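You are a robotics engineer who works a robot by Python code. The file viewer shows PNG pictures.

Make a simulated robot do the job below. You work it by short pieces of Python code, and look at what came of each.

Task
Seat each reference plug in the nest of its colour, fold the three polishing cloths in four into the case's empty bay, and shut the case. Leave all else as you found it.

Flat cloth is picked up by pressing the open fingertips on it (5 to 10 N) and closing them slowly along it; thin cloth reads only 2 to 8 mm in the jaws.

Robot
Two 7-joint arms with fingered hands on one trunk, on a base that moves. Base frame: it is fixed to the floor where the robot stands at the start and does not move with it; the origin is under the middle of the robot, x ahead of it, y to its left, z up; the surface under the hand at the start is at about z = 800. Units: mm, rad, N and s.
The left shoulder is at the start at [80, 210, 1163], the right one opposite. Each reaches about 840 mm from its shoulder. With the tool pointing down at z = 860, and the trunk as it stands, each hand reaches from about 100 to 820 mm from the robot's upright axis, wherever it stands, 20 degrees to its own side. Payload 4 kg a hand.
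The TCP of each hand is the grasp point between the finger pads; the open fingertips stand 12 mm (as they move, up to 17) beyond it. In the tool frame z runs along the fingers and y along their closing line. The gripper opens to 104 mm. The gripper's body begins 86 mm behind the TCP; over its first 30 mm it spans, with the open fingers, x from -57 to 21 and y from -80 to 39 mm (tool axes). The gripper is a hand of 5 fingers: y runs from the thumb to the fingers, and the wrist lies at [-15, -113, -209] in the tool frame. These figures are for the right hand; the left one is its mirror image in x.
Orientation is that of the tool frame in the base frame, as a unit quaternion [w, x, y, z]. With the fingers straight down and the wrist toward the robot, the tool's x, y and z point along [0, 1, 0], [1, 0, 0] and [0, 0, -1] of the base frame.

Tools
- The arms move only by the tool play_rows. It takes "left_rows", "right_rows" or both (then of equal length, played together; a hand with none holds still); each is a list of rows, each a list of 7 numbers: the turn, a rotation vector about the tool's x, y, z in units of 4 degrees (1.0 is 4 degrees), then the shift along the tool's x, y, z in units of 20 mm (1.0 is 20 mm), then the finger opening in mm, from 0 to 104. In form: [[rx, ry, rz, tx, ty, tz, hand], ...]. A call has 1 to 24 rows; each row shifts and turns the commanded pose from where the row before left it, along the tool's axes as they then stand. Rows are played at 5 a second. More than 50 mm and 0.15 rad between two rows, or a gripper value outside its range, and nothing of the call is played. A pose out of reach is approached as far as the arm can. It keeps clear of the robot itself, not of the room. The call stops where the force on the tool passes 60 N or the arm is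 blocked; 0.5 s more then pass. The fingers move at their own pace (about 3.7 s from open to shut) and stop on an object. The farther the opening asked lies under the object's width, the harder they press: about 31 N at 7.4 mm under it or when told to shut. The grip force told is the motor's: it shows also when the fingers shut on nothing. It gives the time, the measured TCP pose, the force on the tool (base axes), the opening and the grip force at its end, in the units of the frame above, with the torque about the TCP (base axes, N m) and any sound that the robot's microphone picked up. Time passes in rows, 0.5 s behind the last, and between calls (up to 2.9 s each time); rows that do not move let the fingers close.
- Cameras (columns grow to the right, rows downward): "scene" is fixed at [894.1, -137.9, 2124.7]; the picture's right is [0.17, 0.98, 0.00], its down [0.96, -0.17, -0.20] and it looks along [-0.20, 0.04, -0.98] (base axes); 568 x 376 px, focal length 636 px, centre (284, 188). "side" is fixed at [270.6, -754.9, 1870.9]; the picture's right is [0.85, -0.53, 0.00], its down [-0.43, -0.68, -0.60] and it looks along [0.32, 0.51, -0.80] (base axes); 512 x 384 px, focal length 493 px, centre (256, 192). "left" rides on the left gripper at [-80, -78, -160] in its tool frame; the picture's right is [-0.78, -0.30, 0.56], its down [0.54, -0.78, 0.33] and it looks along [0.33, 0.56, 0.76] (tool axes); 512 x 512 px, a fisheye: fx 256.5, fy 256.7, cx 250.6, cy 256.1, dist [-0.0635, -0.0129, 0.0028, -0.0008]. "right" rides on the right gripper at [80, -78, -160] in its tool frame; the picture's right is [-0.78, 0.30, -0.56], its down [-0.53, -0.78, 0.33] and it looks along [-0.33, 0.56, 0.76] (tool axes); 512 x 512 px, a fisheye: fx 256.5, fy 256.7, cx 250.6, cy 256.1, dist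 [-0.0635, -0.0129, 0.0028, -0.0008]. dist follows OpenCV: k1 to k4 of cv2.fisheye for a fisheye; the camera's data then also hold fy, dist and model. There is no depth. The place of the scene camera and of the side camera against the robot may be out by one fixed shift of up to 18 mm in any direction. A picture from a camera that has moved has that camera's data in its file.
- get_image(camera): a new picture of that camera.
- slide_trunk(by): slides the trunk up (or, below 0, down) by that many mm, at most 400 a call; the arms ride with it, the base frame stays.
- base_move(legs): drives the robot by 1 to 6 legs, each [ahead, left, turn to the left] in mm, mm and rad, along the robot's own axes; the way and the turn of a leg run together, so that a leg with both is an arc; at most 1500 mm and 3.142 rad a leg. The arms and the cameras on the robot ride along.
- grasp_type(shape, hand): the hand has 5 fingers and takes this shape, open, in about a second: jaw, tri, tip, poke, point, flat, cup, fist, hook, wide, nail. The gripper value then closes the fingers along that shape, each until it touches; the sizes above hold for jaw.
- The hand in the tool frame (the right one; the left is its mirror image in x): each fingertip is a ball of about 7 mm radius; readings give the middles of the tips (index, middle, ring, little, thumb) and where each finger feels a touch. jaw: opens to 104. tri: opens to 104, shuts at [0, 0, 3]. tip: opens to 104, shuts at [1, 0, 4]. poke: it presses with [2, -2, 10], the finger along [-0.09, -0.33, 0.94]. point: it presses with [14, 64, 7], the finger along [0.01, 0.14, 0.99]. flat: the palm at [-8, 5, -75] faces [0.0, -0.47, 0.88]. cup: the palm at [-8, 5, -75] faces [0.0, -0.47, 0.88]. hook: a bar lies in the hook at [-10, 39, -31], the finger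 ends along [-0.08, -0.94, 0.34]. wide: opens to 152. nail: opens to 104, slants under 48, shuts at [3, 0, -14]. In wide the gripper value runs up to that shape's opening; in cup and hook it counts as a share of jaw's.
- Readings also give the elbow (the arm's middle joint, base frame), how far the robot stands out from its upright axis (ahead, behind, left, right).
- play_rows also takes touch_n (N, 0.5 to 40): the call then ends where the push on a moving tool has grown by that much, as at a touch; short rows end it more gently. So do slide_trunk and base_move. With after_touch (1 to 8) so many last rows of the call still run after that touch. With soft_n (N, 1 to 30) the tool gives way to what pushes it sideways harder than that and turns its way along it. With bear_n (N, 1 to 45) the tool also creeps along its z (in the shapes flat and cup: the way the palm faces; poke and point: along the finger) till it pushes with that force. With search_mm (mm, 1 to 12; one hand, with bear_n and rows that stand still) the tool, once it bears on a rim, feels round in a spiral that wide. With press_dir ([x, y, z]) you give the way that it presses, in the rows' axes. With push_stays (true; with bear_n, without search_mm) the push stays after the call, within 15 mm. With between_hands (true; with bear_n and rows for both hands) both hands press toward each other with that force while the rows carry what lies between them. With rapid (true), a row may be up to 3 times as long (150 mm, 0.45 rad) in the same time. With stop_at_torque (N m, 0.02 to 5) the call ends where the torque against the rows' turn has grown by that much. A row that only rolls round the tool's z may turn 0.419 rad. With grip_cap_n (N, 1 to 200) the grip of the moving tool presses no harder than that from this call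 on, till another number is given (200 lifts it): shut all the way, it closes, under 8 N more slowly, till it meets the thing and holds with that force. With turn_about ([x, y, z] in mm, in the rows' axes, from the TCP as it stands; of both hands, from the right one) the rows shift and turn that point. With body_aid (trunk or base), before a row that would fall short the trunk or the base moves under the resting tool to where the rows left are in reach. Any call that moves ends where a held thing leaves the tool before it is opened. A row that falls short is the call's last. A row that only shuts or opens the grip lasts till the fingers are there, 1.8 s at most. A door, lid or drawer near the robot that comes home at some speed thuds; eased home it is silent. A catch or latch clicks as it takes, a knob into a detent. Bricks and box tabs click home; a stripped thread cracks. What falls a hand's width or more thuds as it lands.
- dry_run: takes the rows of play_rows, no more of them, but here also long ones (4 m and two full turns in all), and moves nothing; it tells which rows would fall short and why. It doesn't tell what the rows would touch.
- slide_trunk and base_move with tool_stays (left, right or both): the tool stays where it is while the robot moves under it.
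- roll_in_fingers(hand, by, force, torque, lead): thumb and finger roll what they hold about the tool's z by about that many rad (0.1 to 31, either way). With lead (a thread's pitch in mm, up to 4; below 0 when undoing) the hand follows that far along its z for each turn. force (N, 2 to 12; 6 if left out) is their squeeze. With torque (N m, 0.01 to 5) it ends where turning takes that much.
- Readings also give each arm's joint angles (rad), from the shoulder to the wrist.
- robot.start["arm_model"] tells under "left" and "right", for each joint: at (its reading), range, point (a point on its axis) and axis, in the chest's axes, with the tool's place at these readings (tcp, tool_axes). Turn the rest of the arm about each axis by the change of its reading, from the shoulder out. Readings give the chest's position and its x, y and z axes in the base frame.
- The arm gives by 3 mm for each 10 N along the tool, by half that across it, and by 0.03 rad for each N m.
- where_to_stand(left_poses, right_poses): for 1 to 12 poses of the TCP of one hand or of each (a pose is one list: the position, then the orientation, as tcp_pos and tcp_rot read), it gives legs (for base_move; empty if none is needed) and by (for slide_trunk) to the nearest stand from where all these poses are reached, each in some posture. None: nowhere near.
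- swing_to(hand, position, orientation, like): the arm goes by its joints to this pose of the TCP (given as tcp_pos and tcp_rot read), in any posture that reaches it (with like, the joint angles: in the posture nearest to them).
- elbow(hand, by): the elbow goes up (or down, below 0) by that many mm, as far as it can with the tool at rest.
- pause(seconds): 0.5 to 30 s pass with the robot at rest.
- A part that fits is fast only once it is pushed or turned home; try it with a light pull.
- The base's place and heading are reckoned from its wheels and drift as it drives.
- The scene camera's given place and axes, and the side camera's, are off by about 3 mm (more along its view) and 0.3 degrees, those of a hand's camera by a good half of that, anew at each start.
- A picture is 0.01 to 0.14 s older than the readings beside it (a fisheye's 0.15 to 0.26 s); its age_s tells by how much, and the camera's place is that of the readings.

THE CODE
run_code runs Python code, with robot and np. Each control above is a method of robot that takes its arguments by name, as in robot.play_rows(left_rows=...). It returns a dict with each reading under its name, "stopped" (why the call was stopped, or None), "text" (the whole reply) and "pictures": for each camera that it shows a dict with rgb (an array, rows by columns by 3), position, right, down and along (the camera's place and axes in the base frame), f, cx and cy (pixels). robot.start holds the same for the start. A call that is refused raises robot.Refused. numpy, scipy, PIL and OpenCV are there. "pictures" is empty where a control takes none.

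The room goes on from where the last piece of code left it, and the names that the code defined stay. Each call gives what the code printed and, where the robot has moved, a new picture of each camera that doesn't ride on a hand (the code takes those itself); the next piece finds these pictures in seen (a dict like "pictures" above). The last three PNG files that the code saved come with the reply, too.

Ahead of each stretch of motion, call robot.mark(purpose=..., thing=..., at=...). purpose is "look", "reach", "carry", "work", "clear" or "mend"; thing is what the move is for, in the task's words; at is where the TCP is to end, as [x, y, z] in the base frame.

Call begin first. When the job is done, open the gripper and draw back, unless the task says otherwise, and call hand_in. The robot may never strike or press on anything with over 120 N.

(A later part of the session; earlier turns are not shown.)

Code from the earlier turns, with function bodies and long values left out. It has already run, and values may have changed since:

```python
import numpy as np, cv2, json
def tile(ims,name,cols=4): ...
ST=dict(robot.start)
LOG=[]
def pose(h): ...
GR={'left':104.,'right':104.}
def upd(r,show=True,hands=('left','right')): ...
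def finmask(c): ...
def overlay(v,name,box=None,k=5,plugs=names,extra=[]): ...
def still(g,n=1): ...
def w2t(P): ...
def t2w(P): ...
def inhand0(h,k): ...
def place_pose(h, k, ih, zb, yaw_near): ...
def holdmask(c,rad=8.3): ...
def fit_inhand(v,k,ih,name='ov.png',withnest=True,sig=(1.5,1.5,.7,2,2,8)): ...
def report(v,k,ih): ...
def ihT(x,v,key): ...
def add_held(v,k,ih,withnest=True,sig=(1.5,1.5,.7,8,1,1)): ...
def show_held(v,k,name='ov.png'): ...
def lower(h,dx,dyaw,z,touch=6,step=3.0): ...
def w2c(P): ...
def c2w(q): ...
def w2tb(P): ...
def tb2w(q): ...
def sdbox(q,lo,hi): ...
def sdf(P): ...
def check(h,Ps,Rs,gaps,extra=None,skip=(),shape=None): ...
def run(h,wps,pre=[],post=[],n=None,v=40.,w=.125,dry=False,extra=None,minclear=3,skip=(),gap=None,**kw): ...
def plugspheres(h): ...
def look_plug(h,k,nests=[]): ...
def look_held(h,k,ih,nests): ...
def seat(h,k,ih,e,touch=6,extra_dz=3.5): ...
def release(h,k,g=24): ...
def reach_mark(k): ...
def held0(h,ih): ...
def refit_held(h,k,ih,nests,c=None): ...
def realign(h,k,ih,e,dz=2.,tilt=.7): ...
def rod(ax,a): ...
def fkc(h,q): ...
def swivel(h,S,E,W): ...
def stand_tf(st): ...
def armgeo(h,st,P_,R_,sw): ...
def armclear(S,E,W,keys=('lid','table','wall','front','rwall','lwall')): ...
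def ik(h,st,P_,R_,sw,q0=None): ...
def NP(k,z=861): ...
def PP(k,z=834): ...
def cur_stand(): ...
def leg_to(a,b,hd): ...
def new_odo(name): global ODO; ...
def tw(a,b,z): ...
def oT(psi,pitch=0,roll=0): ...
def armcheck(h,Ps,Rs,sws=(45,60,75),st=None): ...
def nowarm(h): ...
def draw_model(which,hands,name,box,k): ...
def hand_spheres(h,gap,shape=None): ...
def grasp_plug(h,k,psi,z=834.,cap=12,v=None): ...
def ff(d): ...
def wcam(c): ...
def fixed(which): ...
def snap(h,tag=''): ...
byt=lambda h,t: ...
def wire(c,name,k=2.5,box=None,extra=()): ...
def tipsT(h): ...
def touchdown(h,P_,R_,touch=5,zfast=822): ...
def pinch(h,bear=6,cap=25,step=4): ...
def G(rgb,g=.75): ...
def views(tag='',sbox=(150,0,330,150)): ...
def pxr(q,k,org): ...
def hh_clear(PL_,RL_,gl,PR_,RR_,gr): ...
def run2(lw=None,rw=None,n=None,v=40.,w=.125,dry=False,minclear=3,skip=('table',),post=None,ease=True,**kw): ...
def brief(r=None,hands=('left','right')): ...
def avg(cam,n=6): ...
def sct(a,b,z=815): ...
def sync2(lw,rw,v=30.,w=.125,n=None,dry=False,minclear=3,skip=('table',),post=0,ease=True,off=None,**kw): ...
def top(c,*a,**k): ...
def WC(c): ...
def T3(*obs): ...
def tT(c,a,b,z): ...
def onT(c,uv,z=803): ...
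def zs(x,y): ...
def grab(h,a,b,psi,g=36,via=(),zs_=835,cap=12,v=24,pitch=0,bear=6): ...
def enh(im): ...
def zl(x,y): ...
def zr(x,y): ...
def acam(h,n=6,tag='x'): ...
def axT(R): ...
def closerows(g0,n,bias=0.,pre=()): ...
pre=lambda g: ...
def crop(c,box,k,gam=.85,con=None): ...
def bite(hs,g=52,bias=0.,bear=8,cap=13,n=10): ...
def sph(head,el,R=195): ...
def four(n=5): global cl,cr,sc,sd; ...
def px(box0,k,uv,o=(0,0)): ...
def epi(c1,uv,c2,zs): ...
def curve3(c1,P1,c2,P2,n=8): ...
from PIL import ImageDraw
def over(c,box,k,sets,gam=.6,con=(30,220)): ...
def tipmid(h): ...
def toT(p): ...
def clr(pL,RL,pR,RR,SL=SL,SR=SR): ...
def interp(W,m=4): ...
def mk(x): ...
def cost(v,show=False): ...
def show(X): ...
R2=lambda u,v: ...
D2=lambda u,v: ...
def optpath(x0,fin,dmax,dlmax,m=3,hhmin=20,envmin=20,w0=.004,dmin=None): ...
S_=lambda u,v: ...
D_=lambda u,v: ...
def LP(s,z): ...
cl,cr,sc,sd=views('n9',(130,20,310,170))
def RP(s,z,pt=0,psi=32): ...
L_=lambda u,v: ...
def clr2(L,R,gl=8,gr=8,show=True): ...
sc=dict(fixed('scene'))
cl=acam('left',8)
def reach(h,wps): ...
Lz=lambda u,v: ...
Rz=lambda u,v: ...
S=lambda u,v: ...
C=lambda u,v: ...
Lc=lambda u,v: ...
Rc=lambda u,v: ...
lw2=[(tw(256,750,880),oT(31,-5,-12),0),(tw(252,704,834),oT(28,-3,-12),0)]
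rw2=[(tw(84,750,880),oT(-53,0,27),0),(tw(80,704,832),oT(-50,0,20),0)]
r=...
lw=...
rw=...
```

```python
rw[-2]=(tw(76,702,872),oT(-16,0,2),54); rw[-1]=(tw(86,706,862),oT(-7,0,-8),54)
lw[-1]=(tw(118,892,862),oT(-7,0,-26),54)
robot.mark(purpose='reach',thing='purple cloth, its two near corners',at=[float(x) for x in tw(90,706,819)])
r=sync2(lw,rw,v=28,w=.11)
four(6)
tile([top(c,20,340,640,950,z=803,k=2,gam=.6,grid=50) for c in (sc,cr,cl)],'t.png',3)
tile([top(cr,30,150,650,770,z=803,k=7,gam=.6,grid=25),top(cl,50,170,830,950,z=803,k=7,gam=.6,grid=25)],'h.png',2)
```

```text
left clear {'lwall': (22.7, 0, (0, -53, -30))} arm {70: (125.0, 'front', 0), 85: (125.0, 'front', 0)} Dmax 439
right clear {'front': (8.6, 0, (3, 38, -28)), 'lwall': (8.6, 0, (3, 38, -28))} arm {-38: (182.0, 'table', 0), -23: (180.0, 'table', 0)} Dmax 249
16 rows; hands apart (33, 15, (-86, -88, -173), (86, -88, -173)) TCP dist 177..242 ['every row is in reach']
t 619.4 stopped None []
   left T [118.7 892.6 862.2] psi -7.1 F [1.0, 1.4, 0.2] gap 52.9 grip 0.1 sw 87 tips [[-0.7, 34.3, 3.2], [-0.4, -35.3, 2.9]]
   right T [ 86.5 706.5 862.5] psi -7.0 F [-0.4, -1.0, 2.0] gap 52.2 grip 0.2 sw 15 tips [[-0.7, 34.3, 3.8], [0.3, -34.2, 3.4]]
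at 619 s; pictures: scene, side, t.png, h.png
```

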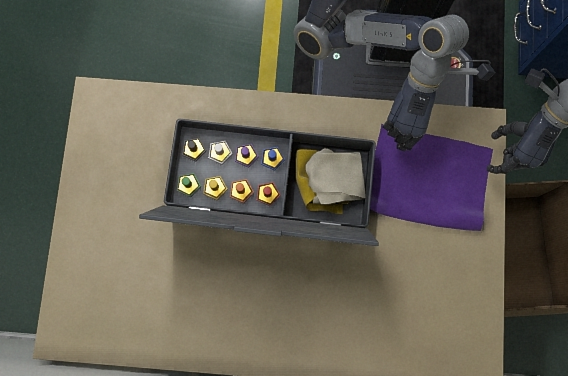

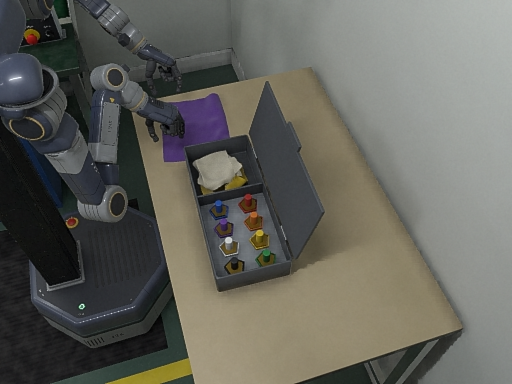

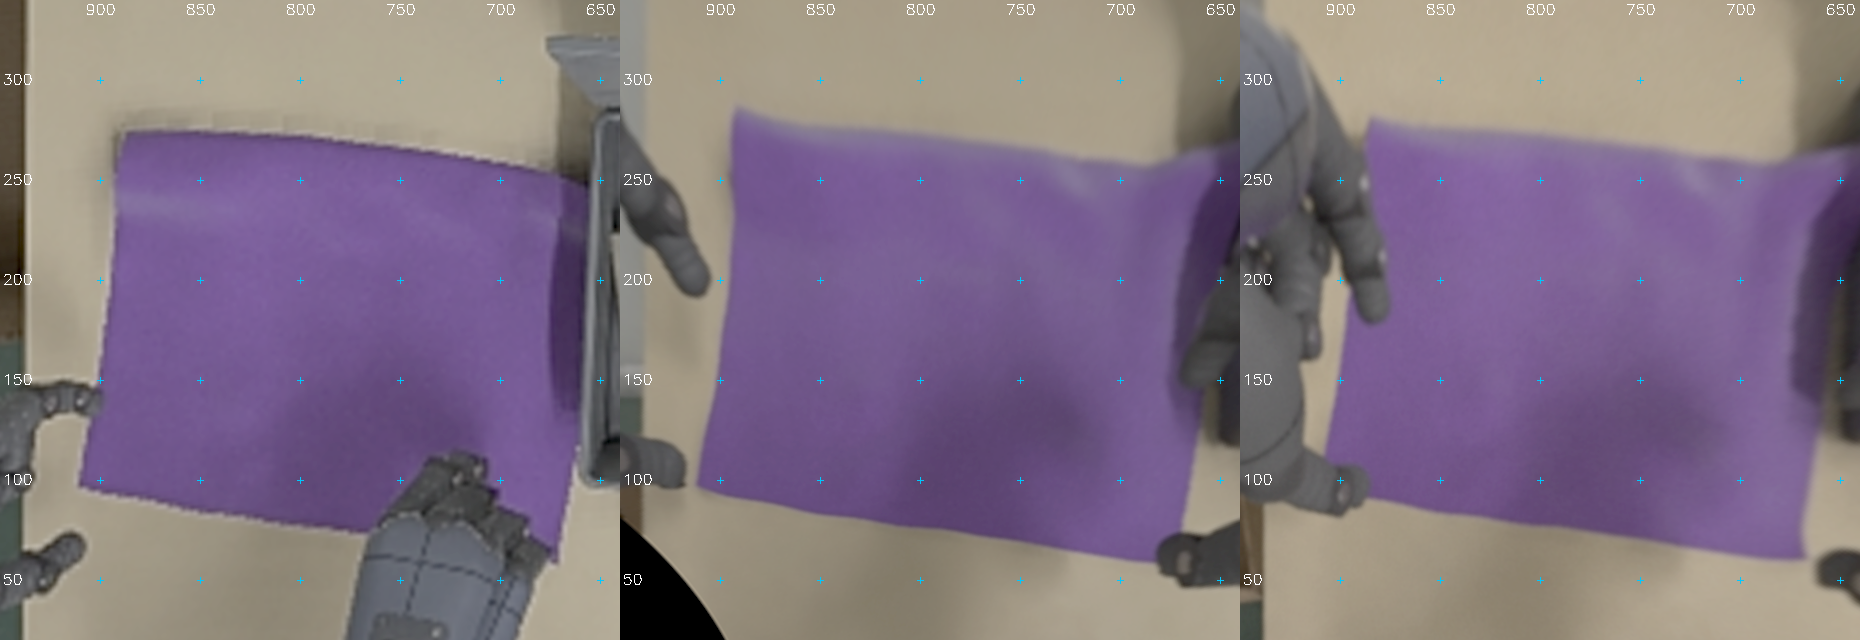

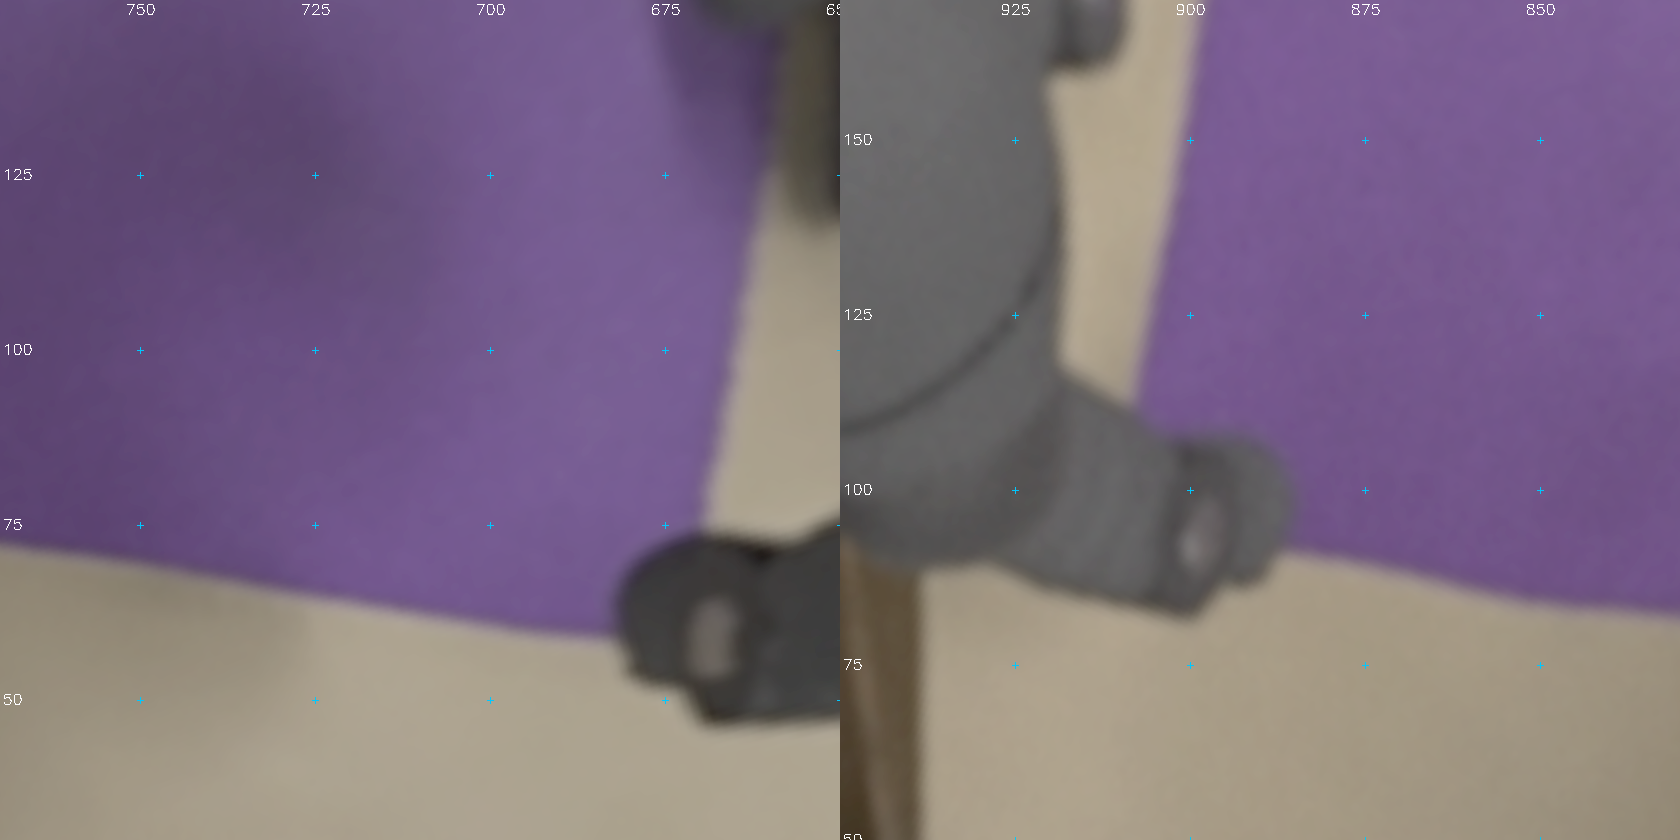

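```python
for rr,lr in((-8,-26),(-12,-30),(-15,-32)):
    clr2((115,881,811,-9,0,lr),(86,698,811,-9,0,rr),54,54); clr2((115,881,811,-9,0,lr),(86,698,811,-9,0,rr),8,8)
clr2((115,881,811,-9,0,-30),(86,698,811,-14,0,-10),54,54)
print(check('right',[tw(86,698,811)],[oT(-9,0,-12)],[54],skip=('table',)))
S_=hand_spheres('left',54); print((oT(-9,0,-30).apply(S_[:,:3])[:,2]+811-S_[:,3]).round(0))
```

```text
hh 30 ((-86, -88, -173), (86, -88, -173)) L {} R {'front': 3.2, 'lwall': 3.2}
hh 30 ((-86, -88, -173), (86, -88, -173)) L {} R {'front': 3.2, 'lwall': 3.2}
hh 36 ((-86, -88, -173), (86, -88, -173)) L {} R {'front': 7.2, 'lwall': 7.2}
hh 36 ((-86, -88, -173), (86, -88, -173)) L {} R {'front': 7.2, 'lwall': 7.2}
hh 38 ((-86, -88, -173), (86, -88, -173)) L {} R {'front': 10.3, 'lwall': 10.3}
hh 38 ((-86, -88, -173), (86, -88, -173)) L {} R {'front': 10.3, 'lwall': 10.3}
hh 33 ((-86, -88, -173), (86, -88, -173)) L {} R {'front': 5.9, 'lwall': 5.9}
{'front': (7.2, 0, (-43, 28, -60)), 'lwall': (7.2, 0, (-43, 28, -60))}
[802. 813. 828. 848. 814. 822. 835. 808. 816. 829. 811. 819. 831. 801. 812. 825. 844. 863. 864. 879. 889. 852. 867. 881. 840. 855. 872. 886. 912. 934. 978.
 985.]
at 619 s; pictures: none, as the robot has not moved
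```

```python
r=sync2([(tw(116,884,840),oT(-9,0,-28),54),(tw(116,884,819),oT(-9,0,-28),54)],[(tw(86,700,840),oT(-9,0,-12),54),(tw(86,699,819),oT(-9,0,-12),54)],v=14)
print(tipsT('left')[[0,4]],tipsT('right')[[0,4]])
robot.mark(purpose='work',thing='pinch the purple cloth\'s two near corners',at=[float(x) for x in tw(68,701,811)])
r=bite(['left','right'],g=54,bias=-.7,bear=8,cap=13)
four(4)
for h in('left','right'):
    t=tipsT(h)[[0,4]]; print(h,t,np.linalg.norm(t[0]-t[1]))
tile([crop(cl,(160,150,480,470),2.9,gam=.6,con=(20,230)),crop(cr,(40,130,360,450),2.9,gam=.6,con=(20,230))],'h.png',2)
```

```text
left clear {} arm {72: (161.0, 'table', 5), 87: (161.0, 'table', 5)} Dmax 262
right clear {'front': (9.8, 4, (-43, 20, -35)), 'lwall': (9.8, 4, (-43, 20, -35))} arm {0: (128.0, 'table', 0), 15: (82.0, 'table', 0)} Dmax 273
6 rows; hands apart (31, 2, (-86, -88, -173), (86, -88, -173)) TCP dist 186..188 ['every row is in reach']
t 621.2 stopped None []
   left T [116.  883.7 819. ] psi -8.8 F [1.6, 1.6, 0.4] gap 52.9 grip 0.1 sw 84 tips [[-0.7, 34.3, 3.2], [-0.4, -35.3, 2.9]]
   right T [ 85.4 699.9 819.7] psi -8.8 F [-0.5, -0.1, 2.7] gap 52.2 grip 0.1 sw 0 tips [[-0.7, 34.3, 3.8], [0.3, -34.2, 3.4]]
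[[149.58 876.36 816.64]
 [ 80.86 887.38 816.48]] [[119.05 693.18 815.93]
 [ 51.52 704.71 816.5 ]]
t 624.9 stopped None []
   left T [ 97.8 878.8 809.5] psi -8.8 F [3.9, 3.0, 8.1] gap 10.8 grip 13.2 sw 80 tips [[-1.7, 6.5, 2.7], [-2.1, -3.9, -0.1]]
   right T [ 67.2 701.  813.3] psi -8.7 F [2.1, 2.2, 12.4] gap 0.0 grip 0.0 sw -12 tips [[0.8, 6.5, 4.9], [0.0, -3.8, 4.8]]
left [[103.85 875.08 807.98]
 [ 93.7  877.63 810.54]] 10.77775486824589
right [[ 73.6  699.76 808.38]
 [ 63.3  700.57 808.58]] 10.331505214633596
at 625 s; pictures: scene, side, h.png
```

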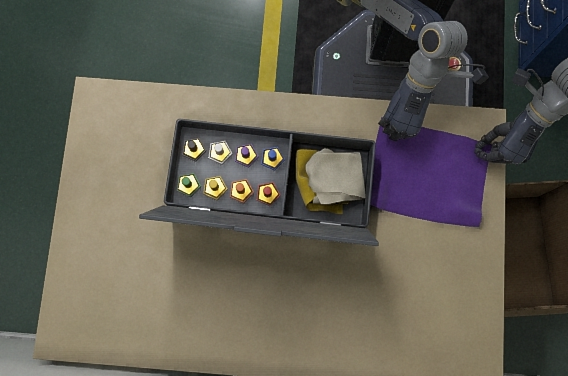

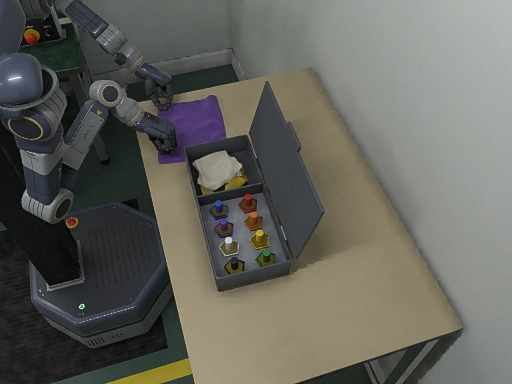

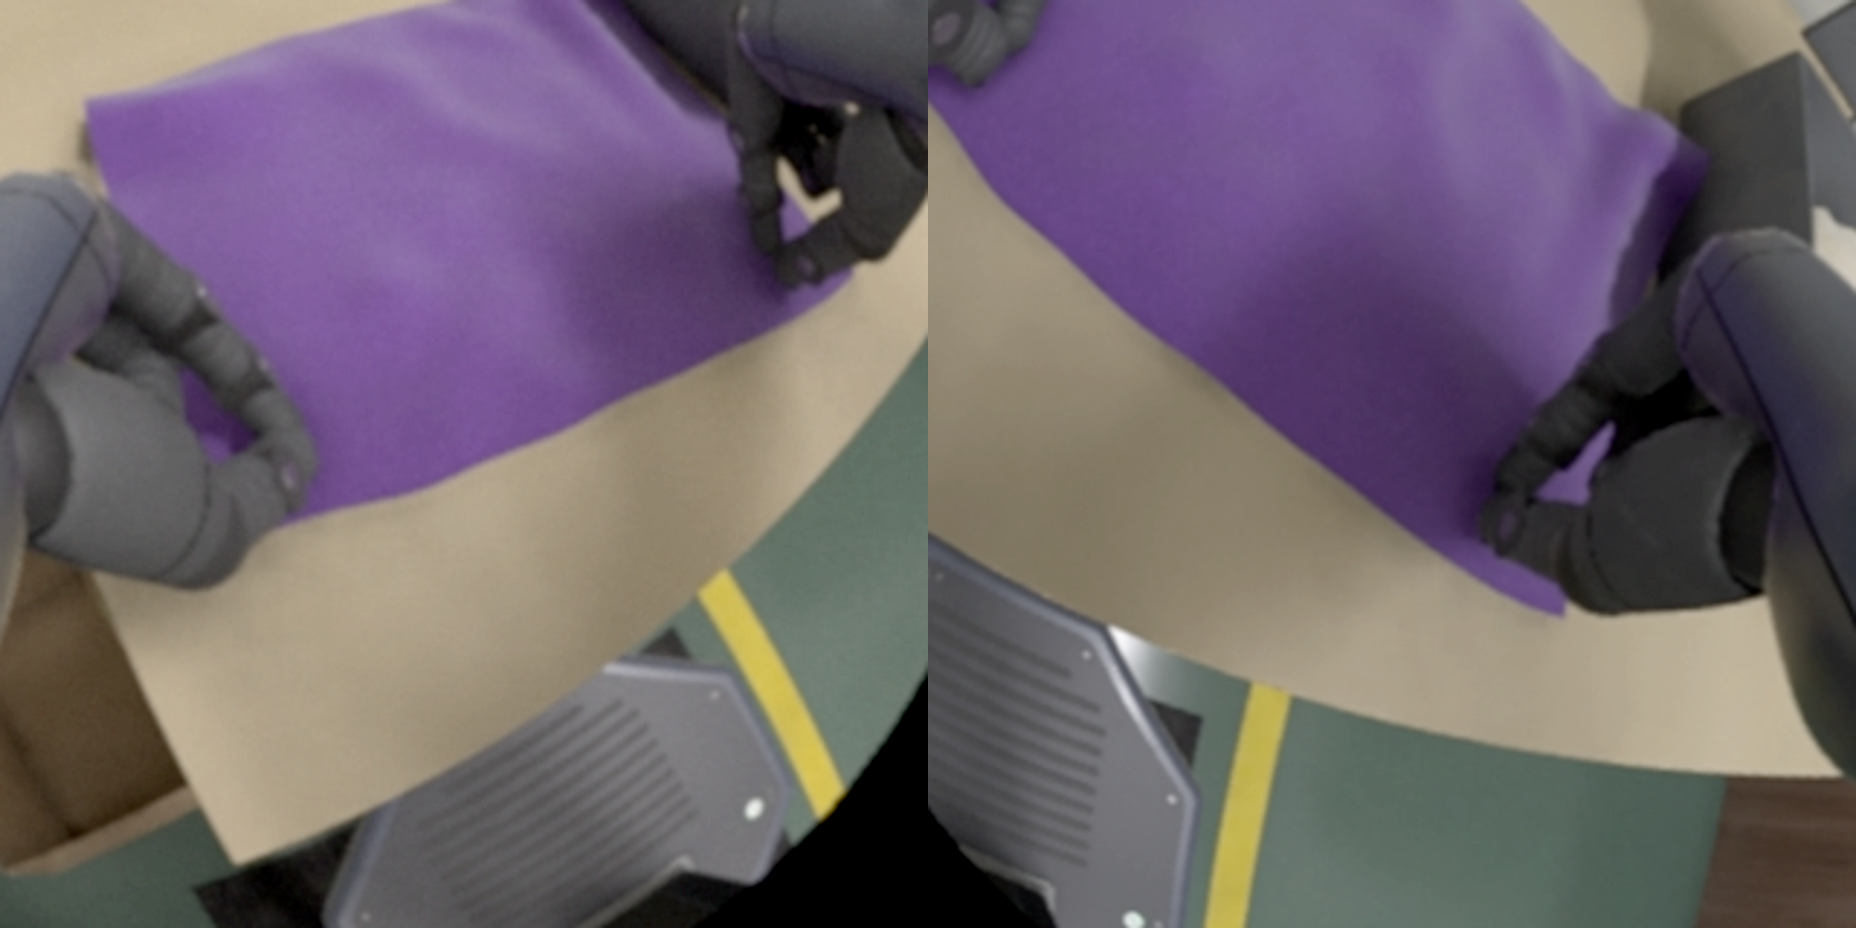

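```python
print({k:v for k,v in ST.items() if 'touch' in k or 'torque' in k})
a=top(cr,0,130,640,920,z=803,k=3.2,gam=.6,grid=25); b=top(cl,0,130,640,920,z=803,k=3.2,gam=.6,grid=25); tile([a,b],'t.png',1)
print(r['text'][-1500:])
```

```text
{'left_ft_torque': [-0.3, 0.24, -0.44], 'right_ft_torque': [0.04, 0.03, -0.11], 'right_touch': [[2.9, 7.9, 10.5], None, None, None, [1.5, -4.8, 8.8]], 'left_touch': [None, None, None, None, [4.2, -13.7, 12.7]]}
clock: 624.9
left_tcp_pos: [626.3, 345.3, 809.5]
left_tcp_rot: [0.138, 0.809, 0.535, -0.2]
left_wrist_force: [3.9, 3.0, 8.1]
left_ft_torque: [-0.3, 0.24, -0.44]
left_finger_gap: 10.8
left_grasp_force: 13.2
left_shape: tip
left_fingertips: [[-1.7, 6.5, 2.7], [8.0, -1.5, -59.3], [24.7, -5.0, -65.2], [37.0, -5.3, -71.0], [-2.1, -3.9, -0.1]]
left_joint angles: [1.422, 1.11, -2.267, 2.143, 0.415, -0.581, 1.23]
left_elbow: [479.0, 775.0, 1042.0]
right_tcp_pos: [553.2, 180.3, 813.3]
right_tcp_rot: [0.059, 0.829, 0.55, -0.084]
right_wrist_force: [2.1, 2.2, 12.4]
right_ft_torque: [0.04, 0.03, -0.11]
right_finger_gap: 0.0
right_grasp_force: 0.0
right_shape: tip
right_fingertips: [[0.8, 6.5, 4.9], [-9.0, -3.5, -48.2], [-25.3, -7.3, -55.1], [-35.6, -8.1, -62.8], [0.0, -3.8, 4.8]]
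right_touch: [[2.9, 7.9, 10.5], -, -, -, [1.5, -4.8, 8.8]]
right_joint angles: [0.37, -0.194, -1.194, 2.096, -0.812, -1.674, 0.646]
right_elbow: [225.0, 130.0, 871.0]
left joints allow a turn about the tool's z of: [4.712, -2.094]
right joints allow a turn about the tool's z of: [2.618, -4.887]
trunk travel left (down, up): [-540.0, 300.0]
robot x, y, heading: [257.5, 333.3, -0.244]
stands out: [400.0, 270.0, 560.0, 290.0]
chest position: [261.5, 331.4, 1166.5]
chest axes: [[0.9711, -0.2387, 0.0001], [0.2387, 0.9711, -0.0008], [0.0001, 0.0008, 1.0]]
at 625 s; pictures: t.png
```

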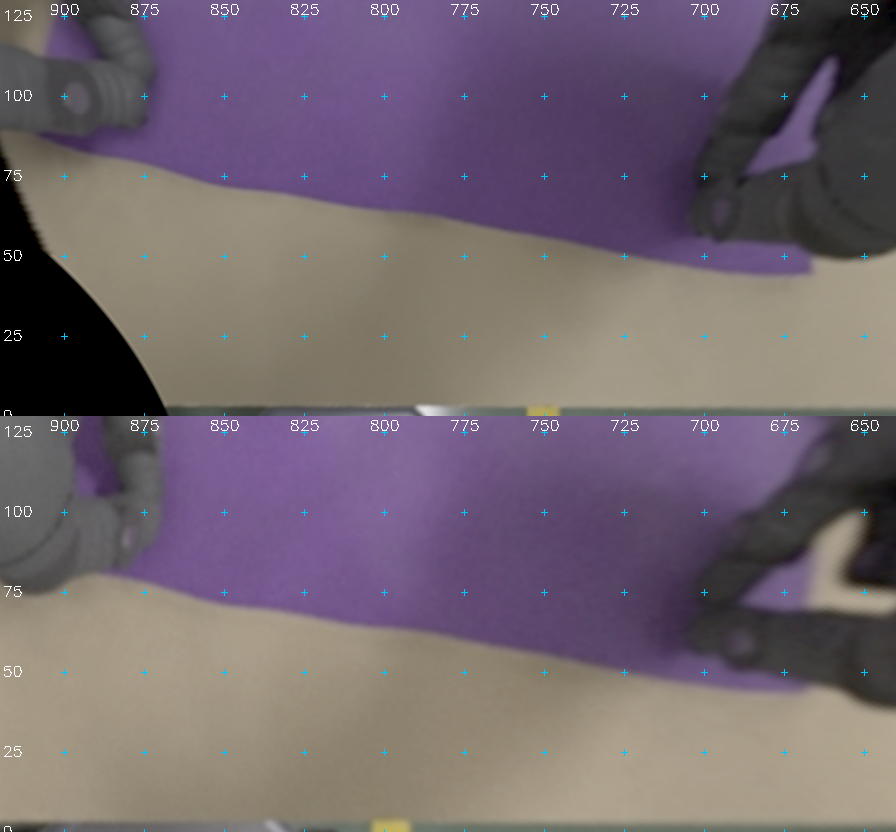

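```python
for L,R in [((106,882,811,-17,1.5,-15),(70,686,811,-6,1.5,-8)),((106,882,811,-20,1.5,-14),(70,688,811,-8,1.5,-6)),((106,882,811,-15,1.5,-18),(70,688,811,-10,1.5,-6)),((106,882,811,-20,1.5,-16),(70,688,811,-10,1.5,-8))]:
    clr2(L,R,54,54)
for i,x in enumerate(LOG):
    if 'left_touch' in x or 'right_touch' in x:
        if i>175: print(i,x['clock'],x.get('left_touch'),x.get('right_touch'),x['left_ft_torque'],x['left_wrist_force'])
```

```text
hh 24 ((-86, -88, -173), (86, -88, -173)) L {} R {'front': 14.5, 'lwall': 14.5}
hh 25 ((-86, -88, -173), (86, -88, -173)) L {} R {'front': 15.4, 'lwall': 15.4}
hh 27 ((-86, -88, -173), (86, -88, -173)) L {} R {'front': 15.9, 'lwall': 15.9}
hh 24 ((-86, -88, -173), (86, -88, -173)) L {} R {'front': 16.4, 'lwall': 16.4}
191 533.6 [[5.7, 32.1, 10.7], None, None, None, [5.8, -39.7, 11.4]] None [-0.01, 0.19, -0.32] [1.9, 1.0, 5.2]
192 535.8 [[5.4, 34.7, 10.4], None, None, None, [6.9, -35.0, 11.0]] None [-0.12, 0.03, -0.22] [1.2, 0.6, 4.6]
194 539.7 [[5.4, 33.9, 11.0], None, None, None, [6.5, -35.8, 10.4]] None [-0.18, 0.08, -0.23] [0.4, 0.5, 3.1]
195 578.1 [None, None, None, None, [4.2, -13.7, 12.7]] None [-0.3, 0.24, -0.23] [-0.4, 2.8, 7.4]
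209 624.9 None [[2.9, 7.9, 10.5], None, None, None, [1.5, -4.8, 8.8]] [-0.3, 0.24, -0.44] [3.9, 3.0, 8.1]
at 625 s; pictures: none, as the robot has not moved
```

```python
robot.mark(purpose='mend',thing='pinch the purple cloth\'s near corners again',at=[float(x) for x in tw(71,686,812)])
lw=[(tw(98,880,824),oT(-10,.5,-26),0),(tw(103,882,830),oT(-13,1,-20),54),(tw(107,882,826),oT(-16,1.5,-15),54),(tw(107,882,820),oT(-16,1.5,-15),54)]
rw=[(tw(67,700,826),oT(-9,.5,-11),0),(tw(69,692,831),oT(-8,1,-8),54),(tw(71,687,826),oT(-8,1.5,-6),54),(tw(71,687,820),oT(-8,1.5,-6),54)]
r=sync2(lw,rw,v=5,w=.04,post=3,off={'left':(0,0,-3),'right':(0,0,-3)})
print(tipsT('left')[[0,4]],tipsT('right')[[0,4]])
four(4)
ims=[top(cr,20,130,640,750,z=803,k=7,gam=.6,grid=25),top(cl,50,160,825,935,z=803,k=7,gam=.6,grid=25)]
for im,h,a1,b1 in((ims[0],'right',130,750),(ims[1],'left',160,935)):
    d=ImageDraw.Draw(im)
    for t in tipsT(h)[[0,4]]:
        u,v=(b1-t[1])*7,(a1-t[0])*7; d.ellipse([u-49,v-49,u+49,v+49],outline='red')
tile(ims,'h.png',2)
```

```text
left clear {} arm {65: (148.0, 'table', 0), 80: (148.0, 'table', 0)} Dmax 255
right clear {'front': (14.1, 12, (-27, 28, -48)), 'lwall': (14.1, 12, (-27, 28, -48))} arm {-27: (173.0, 'table', 0), -12: (164.0, 'table', 0)} Dmax 267
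13 rows; hands apart (22, 10, (-86, -88, -173), (86, -88, -173)) TCP dist 181..198 ['every row is in reach']
t 628.3 stopped None []
   left T [106.3 881.6 819.1] psi -16.4 F [0.1, 1.5, 0.4] gap 53.6 grip 0.0 sw 82 tips [[-0.3, 34.2, 4.0], [-1.0, -35.1, 3.5]]
   right T [ 70.5 686.2 818.2] psi -8.1 F [-1.3, -0.5, 1.6] gap 52.6 grip 0.1 sw -20 tips [[-0.6, 34.3, 4.3], [-0.1, -35.1, 3.3]]
[[138.82 870.65 815.93]
 [ 72.18 889.65 815.35]] [[104.34 680.31 814.53]
 [ 35.72 690.73 814.38]]
at 628 s; pictures: scene, side, h.png
```

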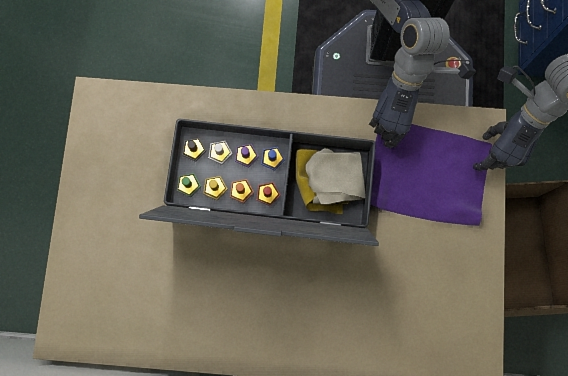

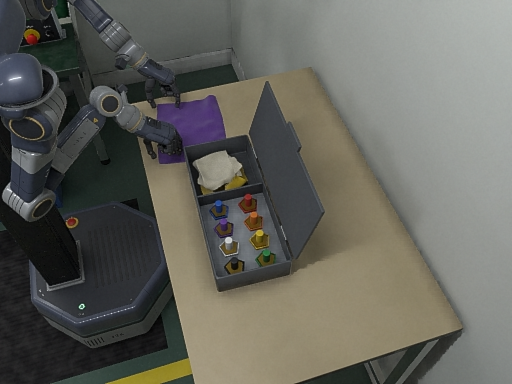

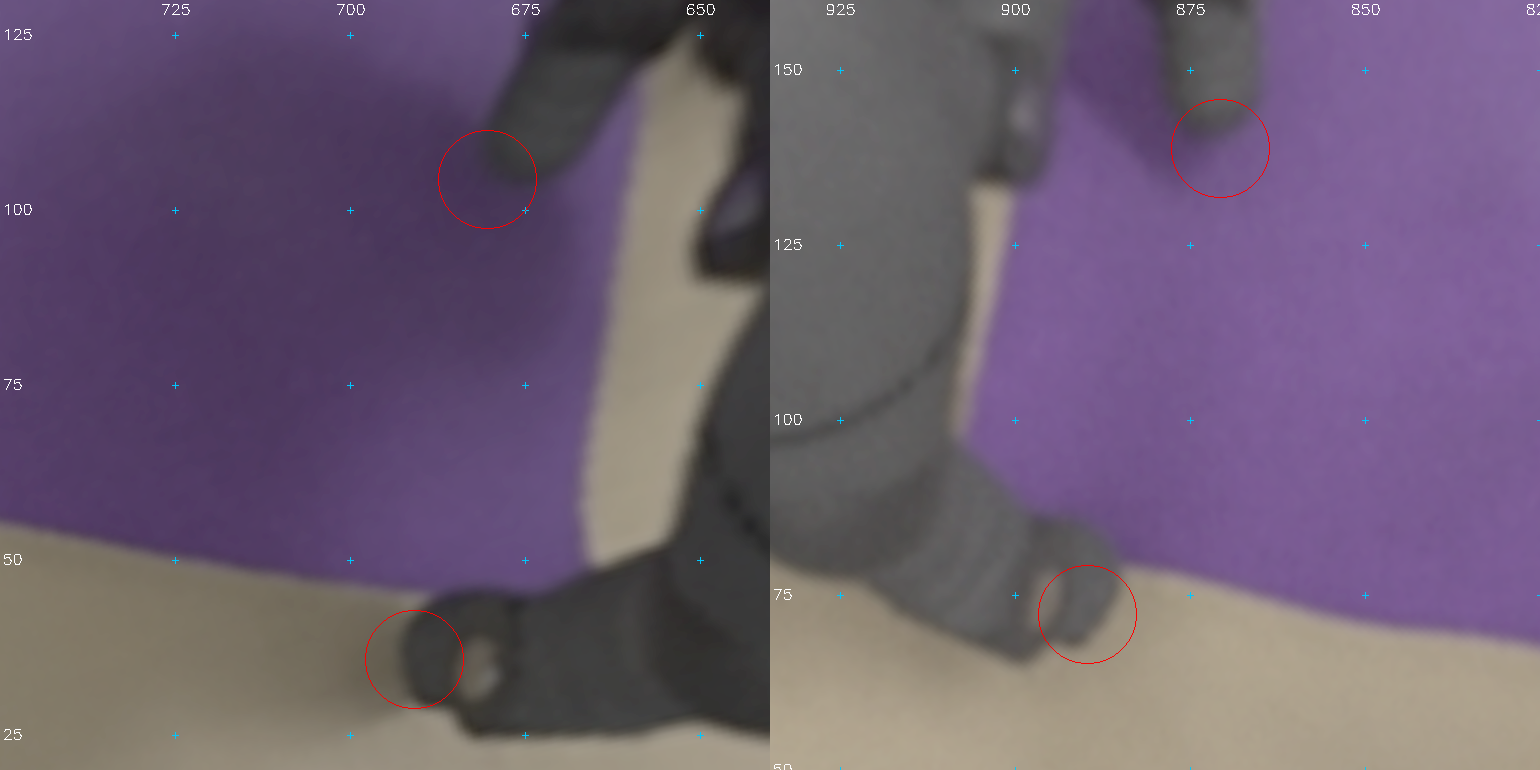

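```python
pre=[[-.12,0,0,0,0,.12,54],[-.1,0,0,0,0,.1,54],[0,0,0,0,0,.05,54],[0,0,0,0,0,0,54],[0,0,0,0,0,0,54]]
tq0={h:np.array(ST[h+'_ft_torque']) for h in('left','right')}
r=robot.play_rows(left_rows=pre,right_rows=pre,bear_n=8,grip_cap_n=13); upd(r,False); brief(r)
for h in('left','right'):
    p_,R_=pose(h); print(h,r.get(h+'_touch'),tipsT(h)[[0,4]],'torque about tool x',R_.inv().apply(np.array(r[h+'_ft_torque'])-tq0[h]))
```

```text
t 629.8 stopped None []
   left T [105.6 880.6 813.8] psi -16.2 F [0.7, 1.9, 9.9] gap 54.4 grip 0.1 sw 81 tips [[-0.3, 34.2, 4.0], [-1.0, -35.1, 3.5]]
   right T [ 70.1 685.6 812.7] psi -8.3 F [0.4, 1.3, 8.1] gap 54.4 grip 0.1 sw -22 tips [[-0.6, 34.3, 4.3], [-0.1, -35.1, 3.3]]
left [None, None, None, None, [5.9, -38.6, 10.6]] [[138.2  869.75 810.86]
 [ 71.51 888.57 809.79]] torque about tool x [ 0.49  0.32 -0.11]
right [None, None, None, None, [1.9, -38.8, 10.6]] [[104.   679.63 809.36]
 [ 35.4  690.21 808.54]] torque about tool x [ 0.32 -0.25  0.03]
at 630 s; pictures: scene, side
```

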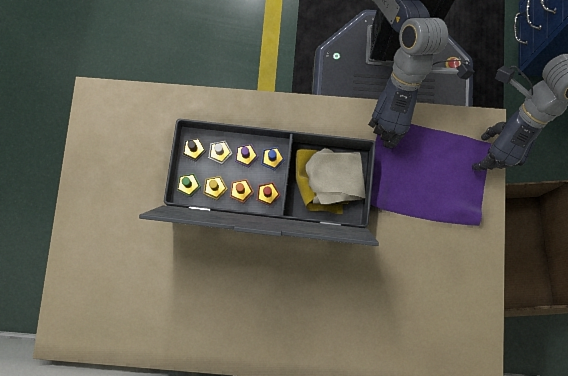

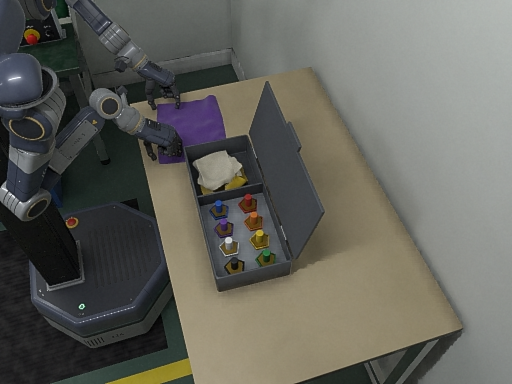

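```python
r=robot.play_rows(left_rows=[[.35,0,0,0,0,0,54],[.33,0,0,0,0,0,54],[0,0,0,0,0,0,54],[0,0,0,0,0,0,54]],right_rows=[[.22,0,0,0,0,0,54],[.2,0,0,0,0,0,54],[0,0,0,0,0,0,54],[0,0,0,0,0,0,54]],bear_n=8); upd(r,False); brief(r)
for h in('left','right'):
    p_,R_=pose(h); print(h,r.get(h+'_touch'),tipsT(h)[[0,4]],'torque about tool x',R_.inv().apply(np.array(r[h+'_ft_torque'])-tq0[h]))
```

```text
t 630.9 stopped None []
   left T [105.7 880.3 812.4] psi -16.7 F [0.5, 1.0, 4.3] gap 54.7 grip 0.2 sw 83 tips [[-0.3, 34.2, 4.0], [-1.1, -34.7, 2.3]]
   right T [ 70.3 685.3 812.3] psi -8.3 F [-0.4, 0.0, 6.6] gap 54.4 grip 0.0 sw -20 tips [[-0.6, 34.3, 4.3], [-0.1, -35.1, 3.3]]
left [[5.1, 36.3, 10.6], None, None, None, [5.2, -38.7, 11.4]] [[138.07 869.2  808.39]
 [ 71.99 888.67 810.69]] torque about tool x [ 0.04  0.3  -0.08]
right [[3.1, 37.7, 12.3], None, None, None, [4.3, -39.0, 11.9]] [[104.1  679.23 808.18]
 [ 35.52 689.9  808.94]] torque about tool x [ 0.09 -0.24 -0.03]
at 631 s; pictures: scene, side
```

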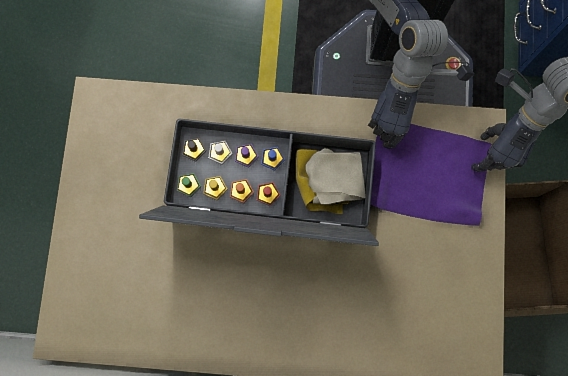

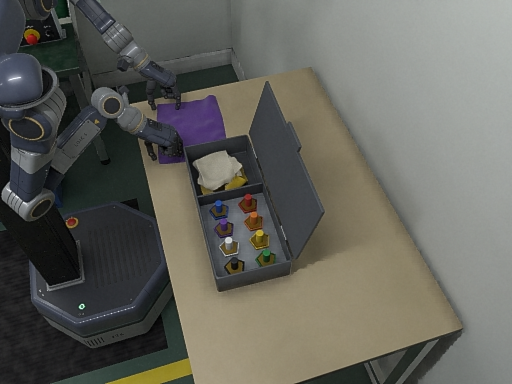

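```python
gs=[50,46,42,38,35,32]
rows=[[0,0,0,0,.02,0,g] for g in gs]
r=robot.play_rows(left_rows=rows,right_rows=rows,bear_n=8,grip_cap_n=13); upd(r,False); brief(r)
for h in('left','right'): print(h,r.get(h+'_touch'),tipsT(h)[[0,4]])
four(4)
tile([crop(cl,(160,170,460,430),3.1,gam=.6,con=(20,230)),crop(cr,(50,170,350,430),3.1,gam=.6,con=(20,230))],'h.png',2)
```

```text
t 635.4 stopped None []
   left T [107.5 877.3 812.4] psi -16.9 F [0.0, 2.1, 12.4] gap 34.9 grip 9.3 sw 82 tips [[0.5, 24.0, 4.6], [-1.8, -25.3, 3.3]]
   right T [ 72.9 684.8 812.3] psi -8.3 F [0.0, -1.0, 10.6] gap 37.8 grip 12.9 sw -19 tips [[0.7, 27.7, 2.9], [-0.4, -25.3, 3.5]]
left [[5.0, 25.1, 9.9], None, None, None, [4.9, -27.8, 11.1]] [[130.22 869.7  807.65]
 [ 82.51 882.19 809.86]]
right [[3.1, 29.2, 12.4], None, None, None, [3.2, -27.8, 12.4]] [[100.38 681.14 809.49]
 [ 47.77 687.67 808.73]]
at 636 s; pictures: scene, side, h.png
```

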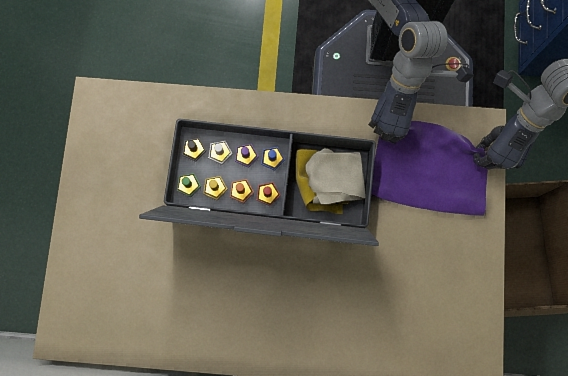

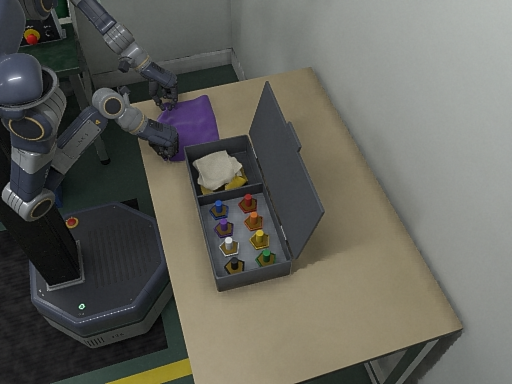

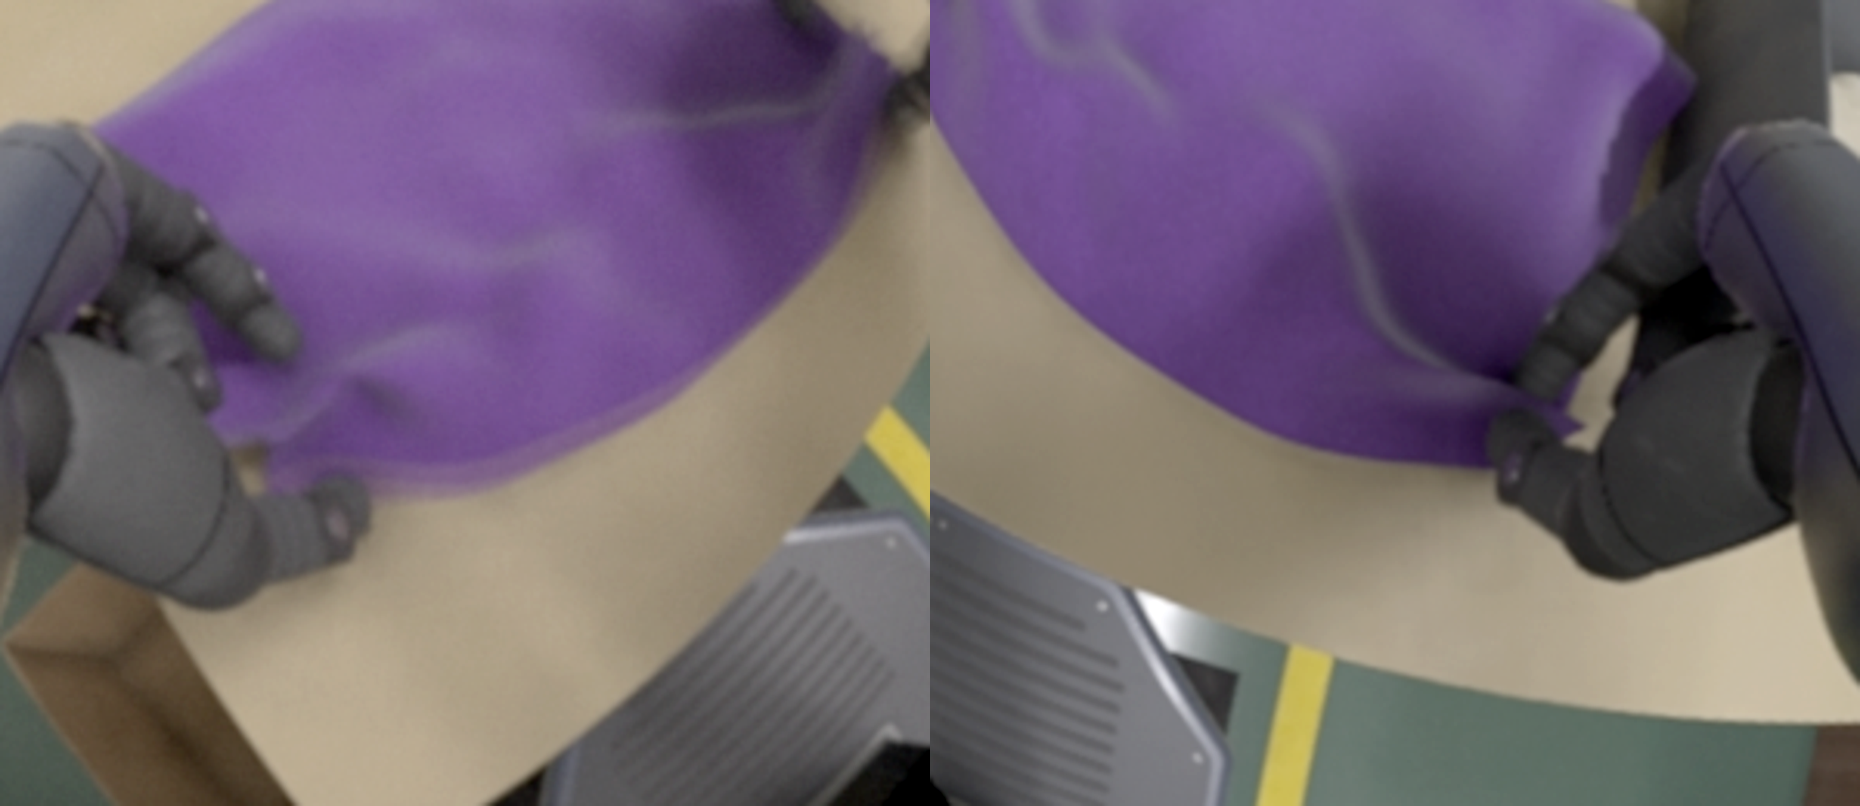

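```python
rows=[[0,0,0,0,.02,0,g] for g in (20,12,0,0,0,0)]
r=robot.play_rows(left_rows=rows,right_rows=rows,bear_n=7,grip_cap_n=13); GR['left']=GR['right']=0; upd(r,False); brief(r)
for h in('left','right'):
    t=tipsT(h)[[0,4]]; print(h,r.get(h+'_touch'),t,np.linalg.norm(t[0]-t[1]))
four(4)
tile([crop(cl,(160,170,460,430),3.1,gam=.6,con=(20,230)),crop(cr,(50,170,350,430),3.1,gam=.6,con=(20,230))],'h.png',2)
```

```text
t 638.9 stopped None []
   left T [108.9 878.  811. ] psi -16.7 F [-2.2, 1.1, 5.6] gap 9.0 grip 13.2 sw 83 tips [[-2.2, 7.0, 3.2], [-2.6, -7.4, 1.8]]
   right T [ 74.6 684.5 811.1] psi -8.3 F [-2.9, 2.0, 6.6] gap 10.8 grip 12.7 sw -19 tips [[1.8, 7.0, 2.4], [1.4, -6.4, 1.5]]
left [[3.0, 8.4, 10.6], None, None, None, [4.1, -9.3, 10.1]] [[114.7  873.15 808.39]
 [100.92 877.26 810.02]] 14.473423921104413
right [[5.3, 7.4, 10.9], None, None, None, [3.4, -10.2, 9.2]] [[ 81.79 684.99 808.57]
 [ 68.48 686.63 809.42]] 13.436145280548244
at 639 s; pictures: scene, side, h.png
```

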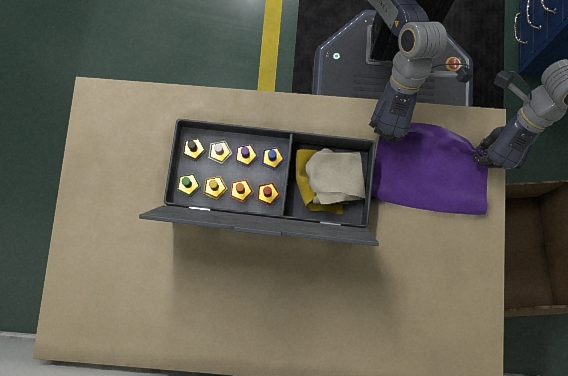

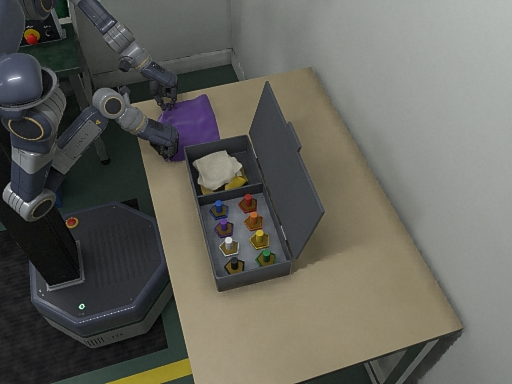

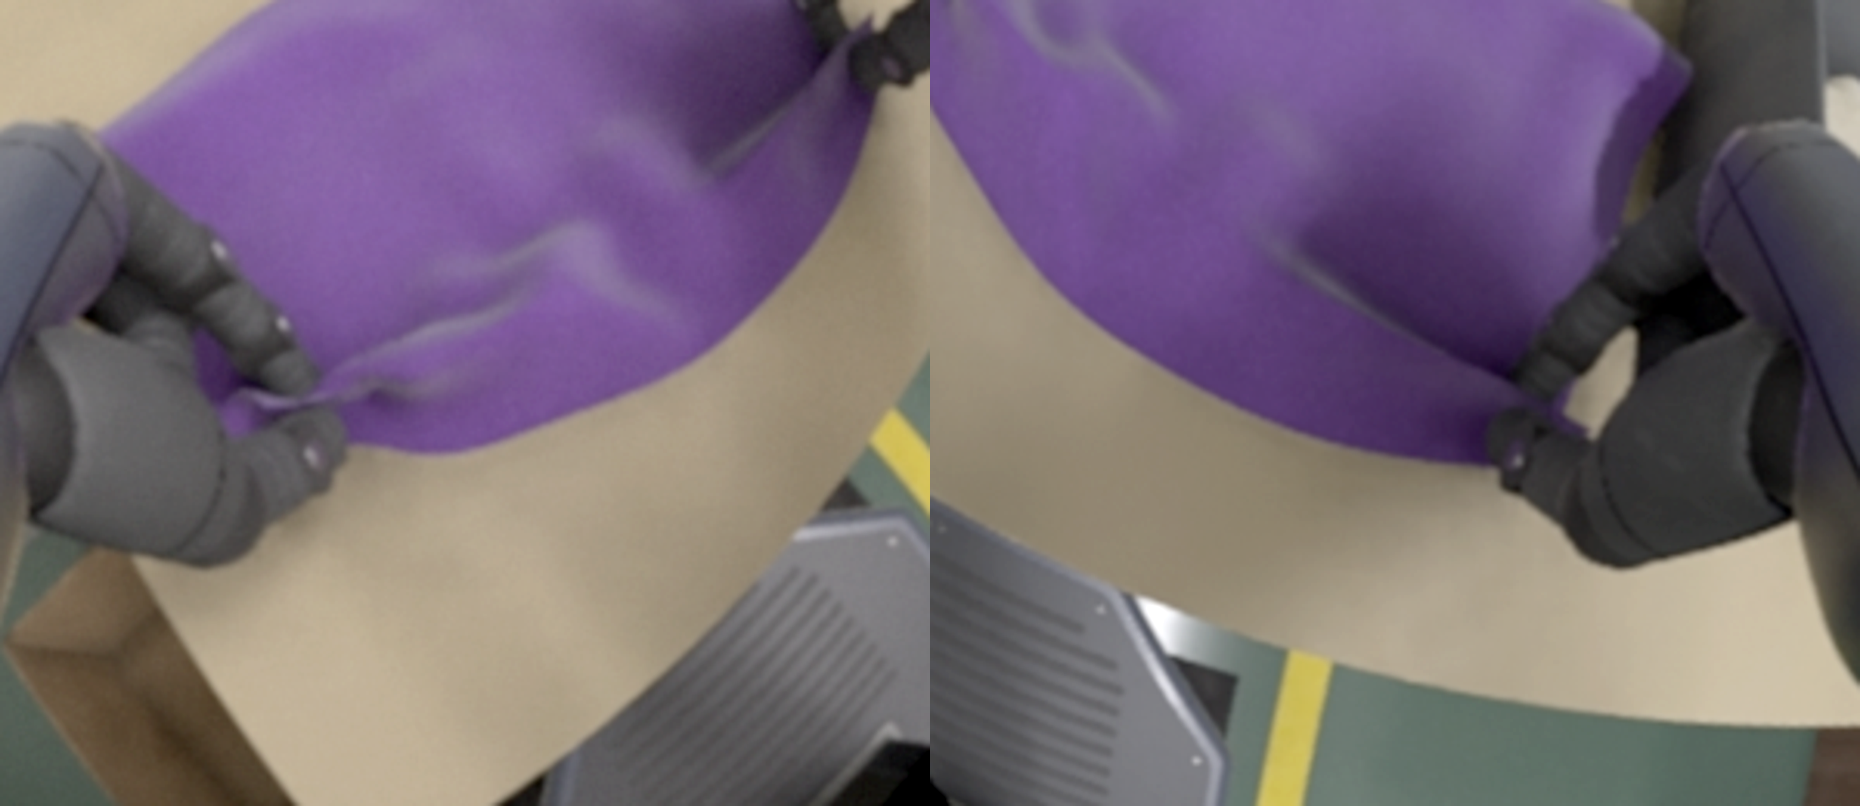

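```python
lw=[(tw(105,882,840),oT(-15,0,-16),0),(tw(80,895,920),oT(-10,5,-20),0),(tw(50,900,1000),oT(-6,10,-22),0),(tw(35,900,1035),oT(-5,10,-22),0)]
rw=[(tw(74,691,840),oT(-7,0,-5),0),(tw(62,703,920),oT(-2,5,2),0),(tw(45,707,1000),oT(2,10,6),0),(tw(35,707,1035),oT(4,10,8),0)]
sync2(lw,rw,v=20,w=.1,dry=True,off={'left':(0,0,-2),'right':(0,0,-2)})
```

```text
left clear {} arm {68: (170.0, 'table', 0), 83: (170.0, 'table', 0)} Dmax 249
right clear {'front': (9.3, 0, (-27, 28, -48)), 'lwall': (9.3, 0, (-27, 28, -48))} arm {-34: (178.0, 'front', 0), -19: (142.0, 'table', 13)} Dmax 242
15 rows; hands apart (21, 0, (-86, -88, -173), (86, -88, -173)) TCP dist 193..196 ["left hand would fall short: row 9, 10, 11, 12, 13, 14, 15 (row 9: the arm would meet the robot's body; short by 18.0 mm and 0.017 rad; the last pose is in reach with the trunk moved by -150.0 mm; with body_aid the robot looks for a place from which the rows are in reach)", "right hand would fall short: row 10, 11, 12, 13, 14, 15 (row 10: the arm would meet the robot's body; short by 16.0 mm and 0.035 rad; the last pose is in reach with the trunk moved by 150.0 mm; with body_aid the robot looks for a place from which the rows are in reach)"]
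at 639 s; pictures: scene, side
```

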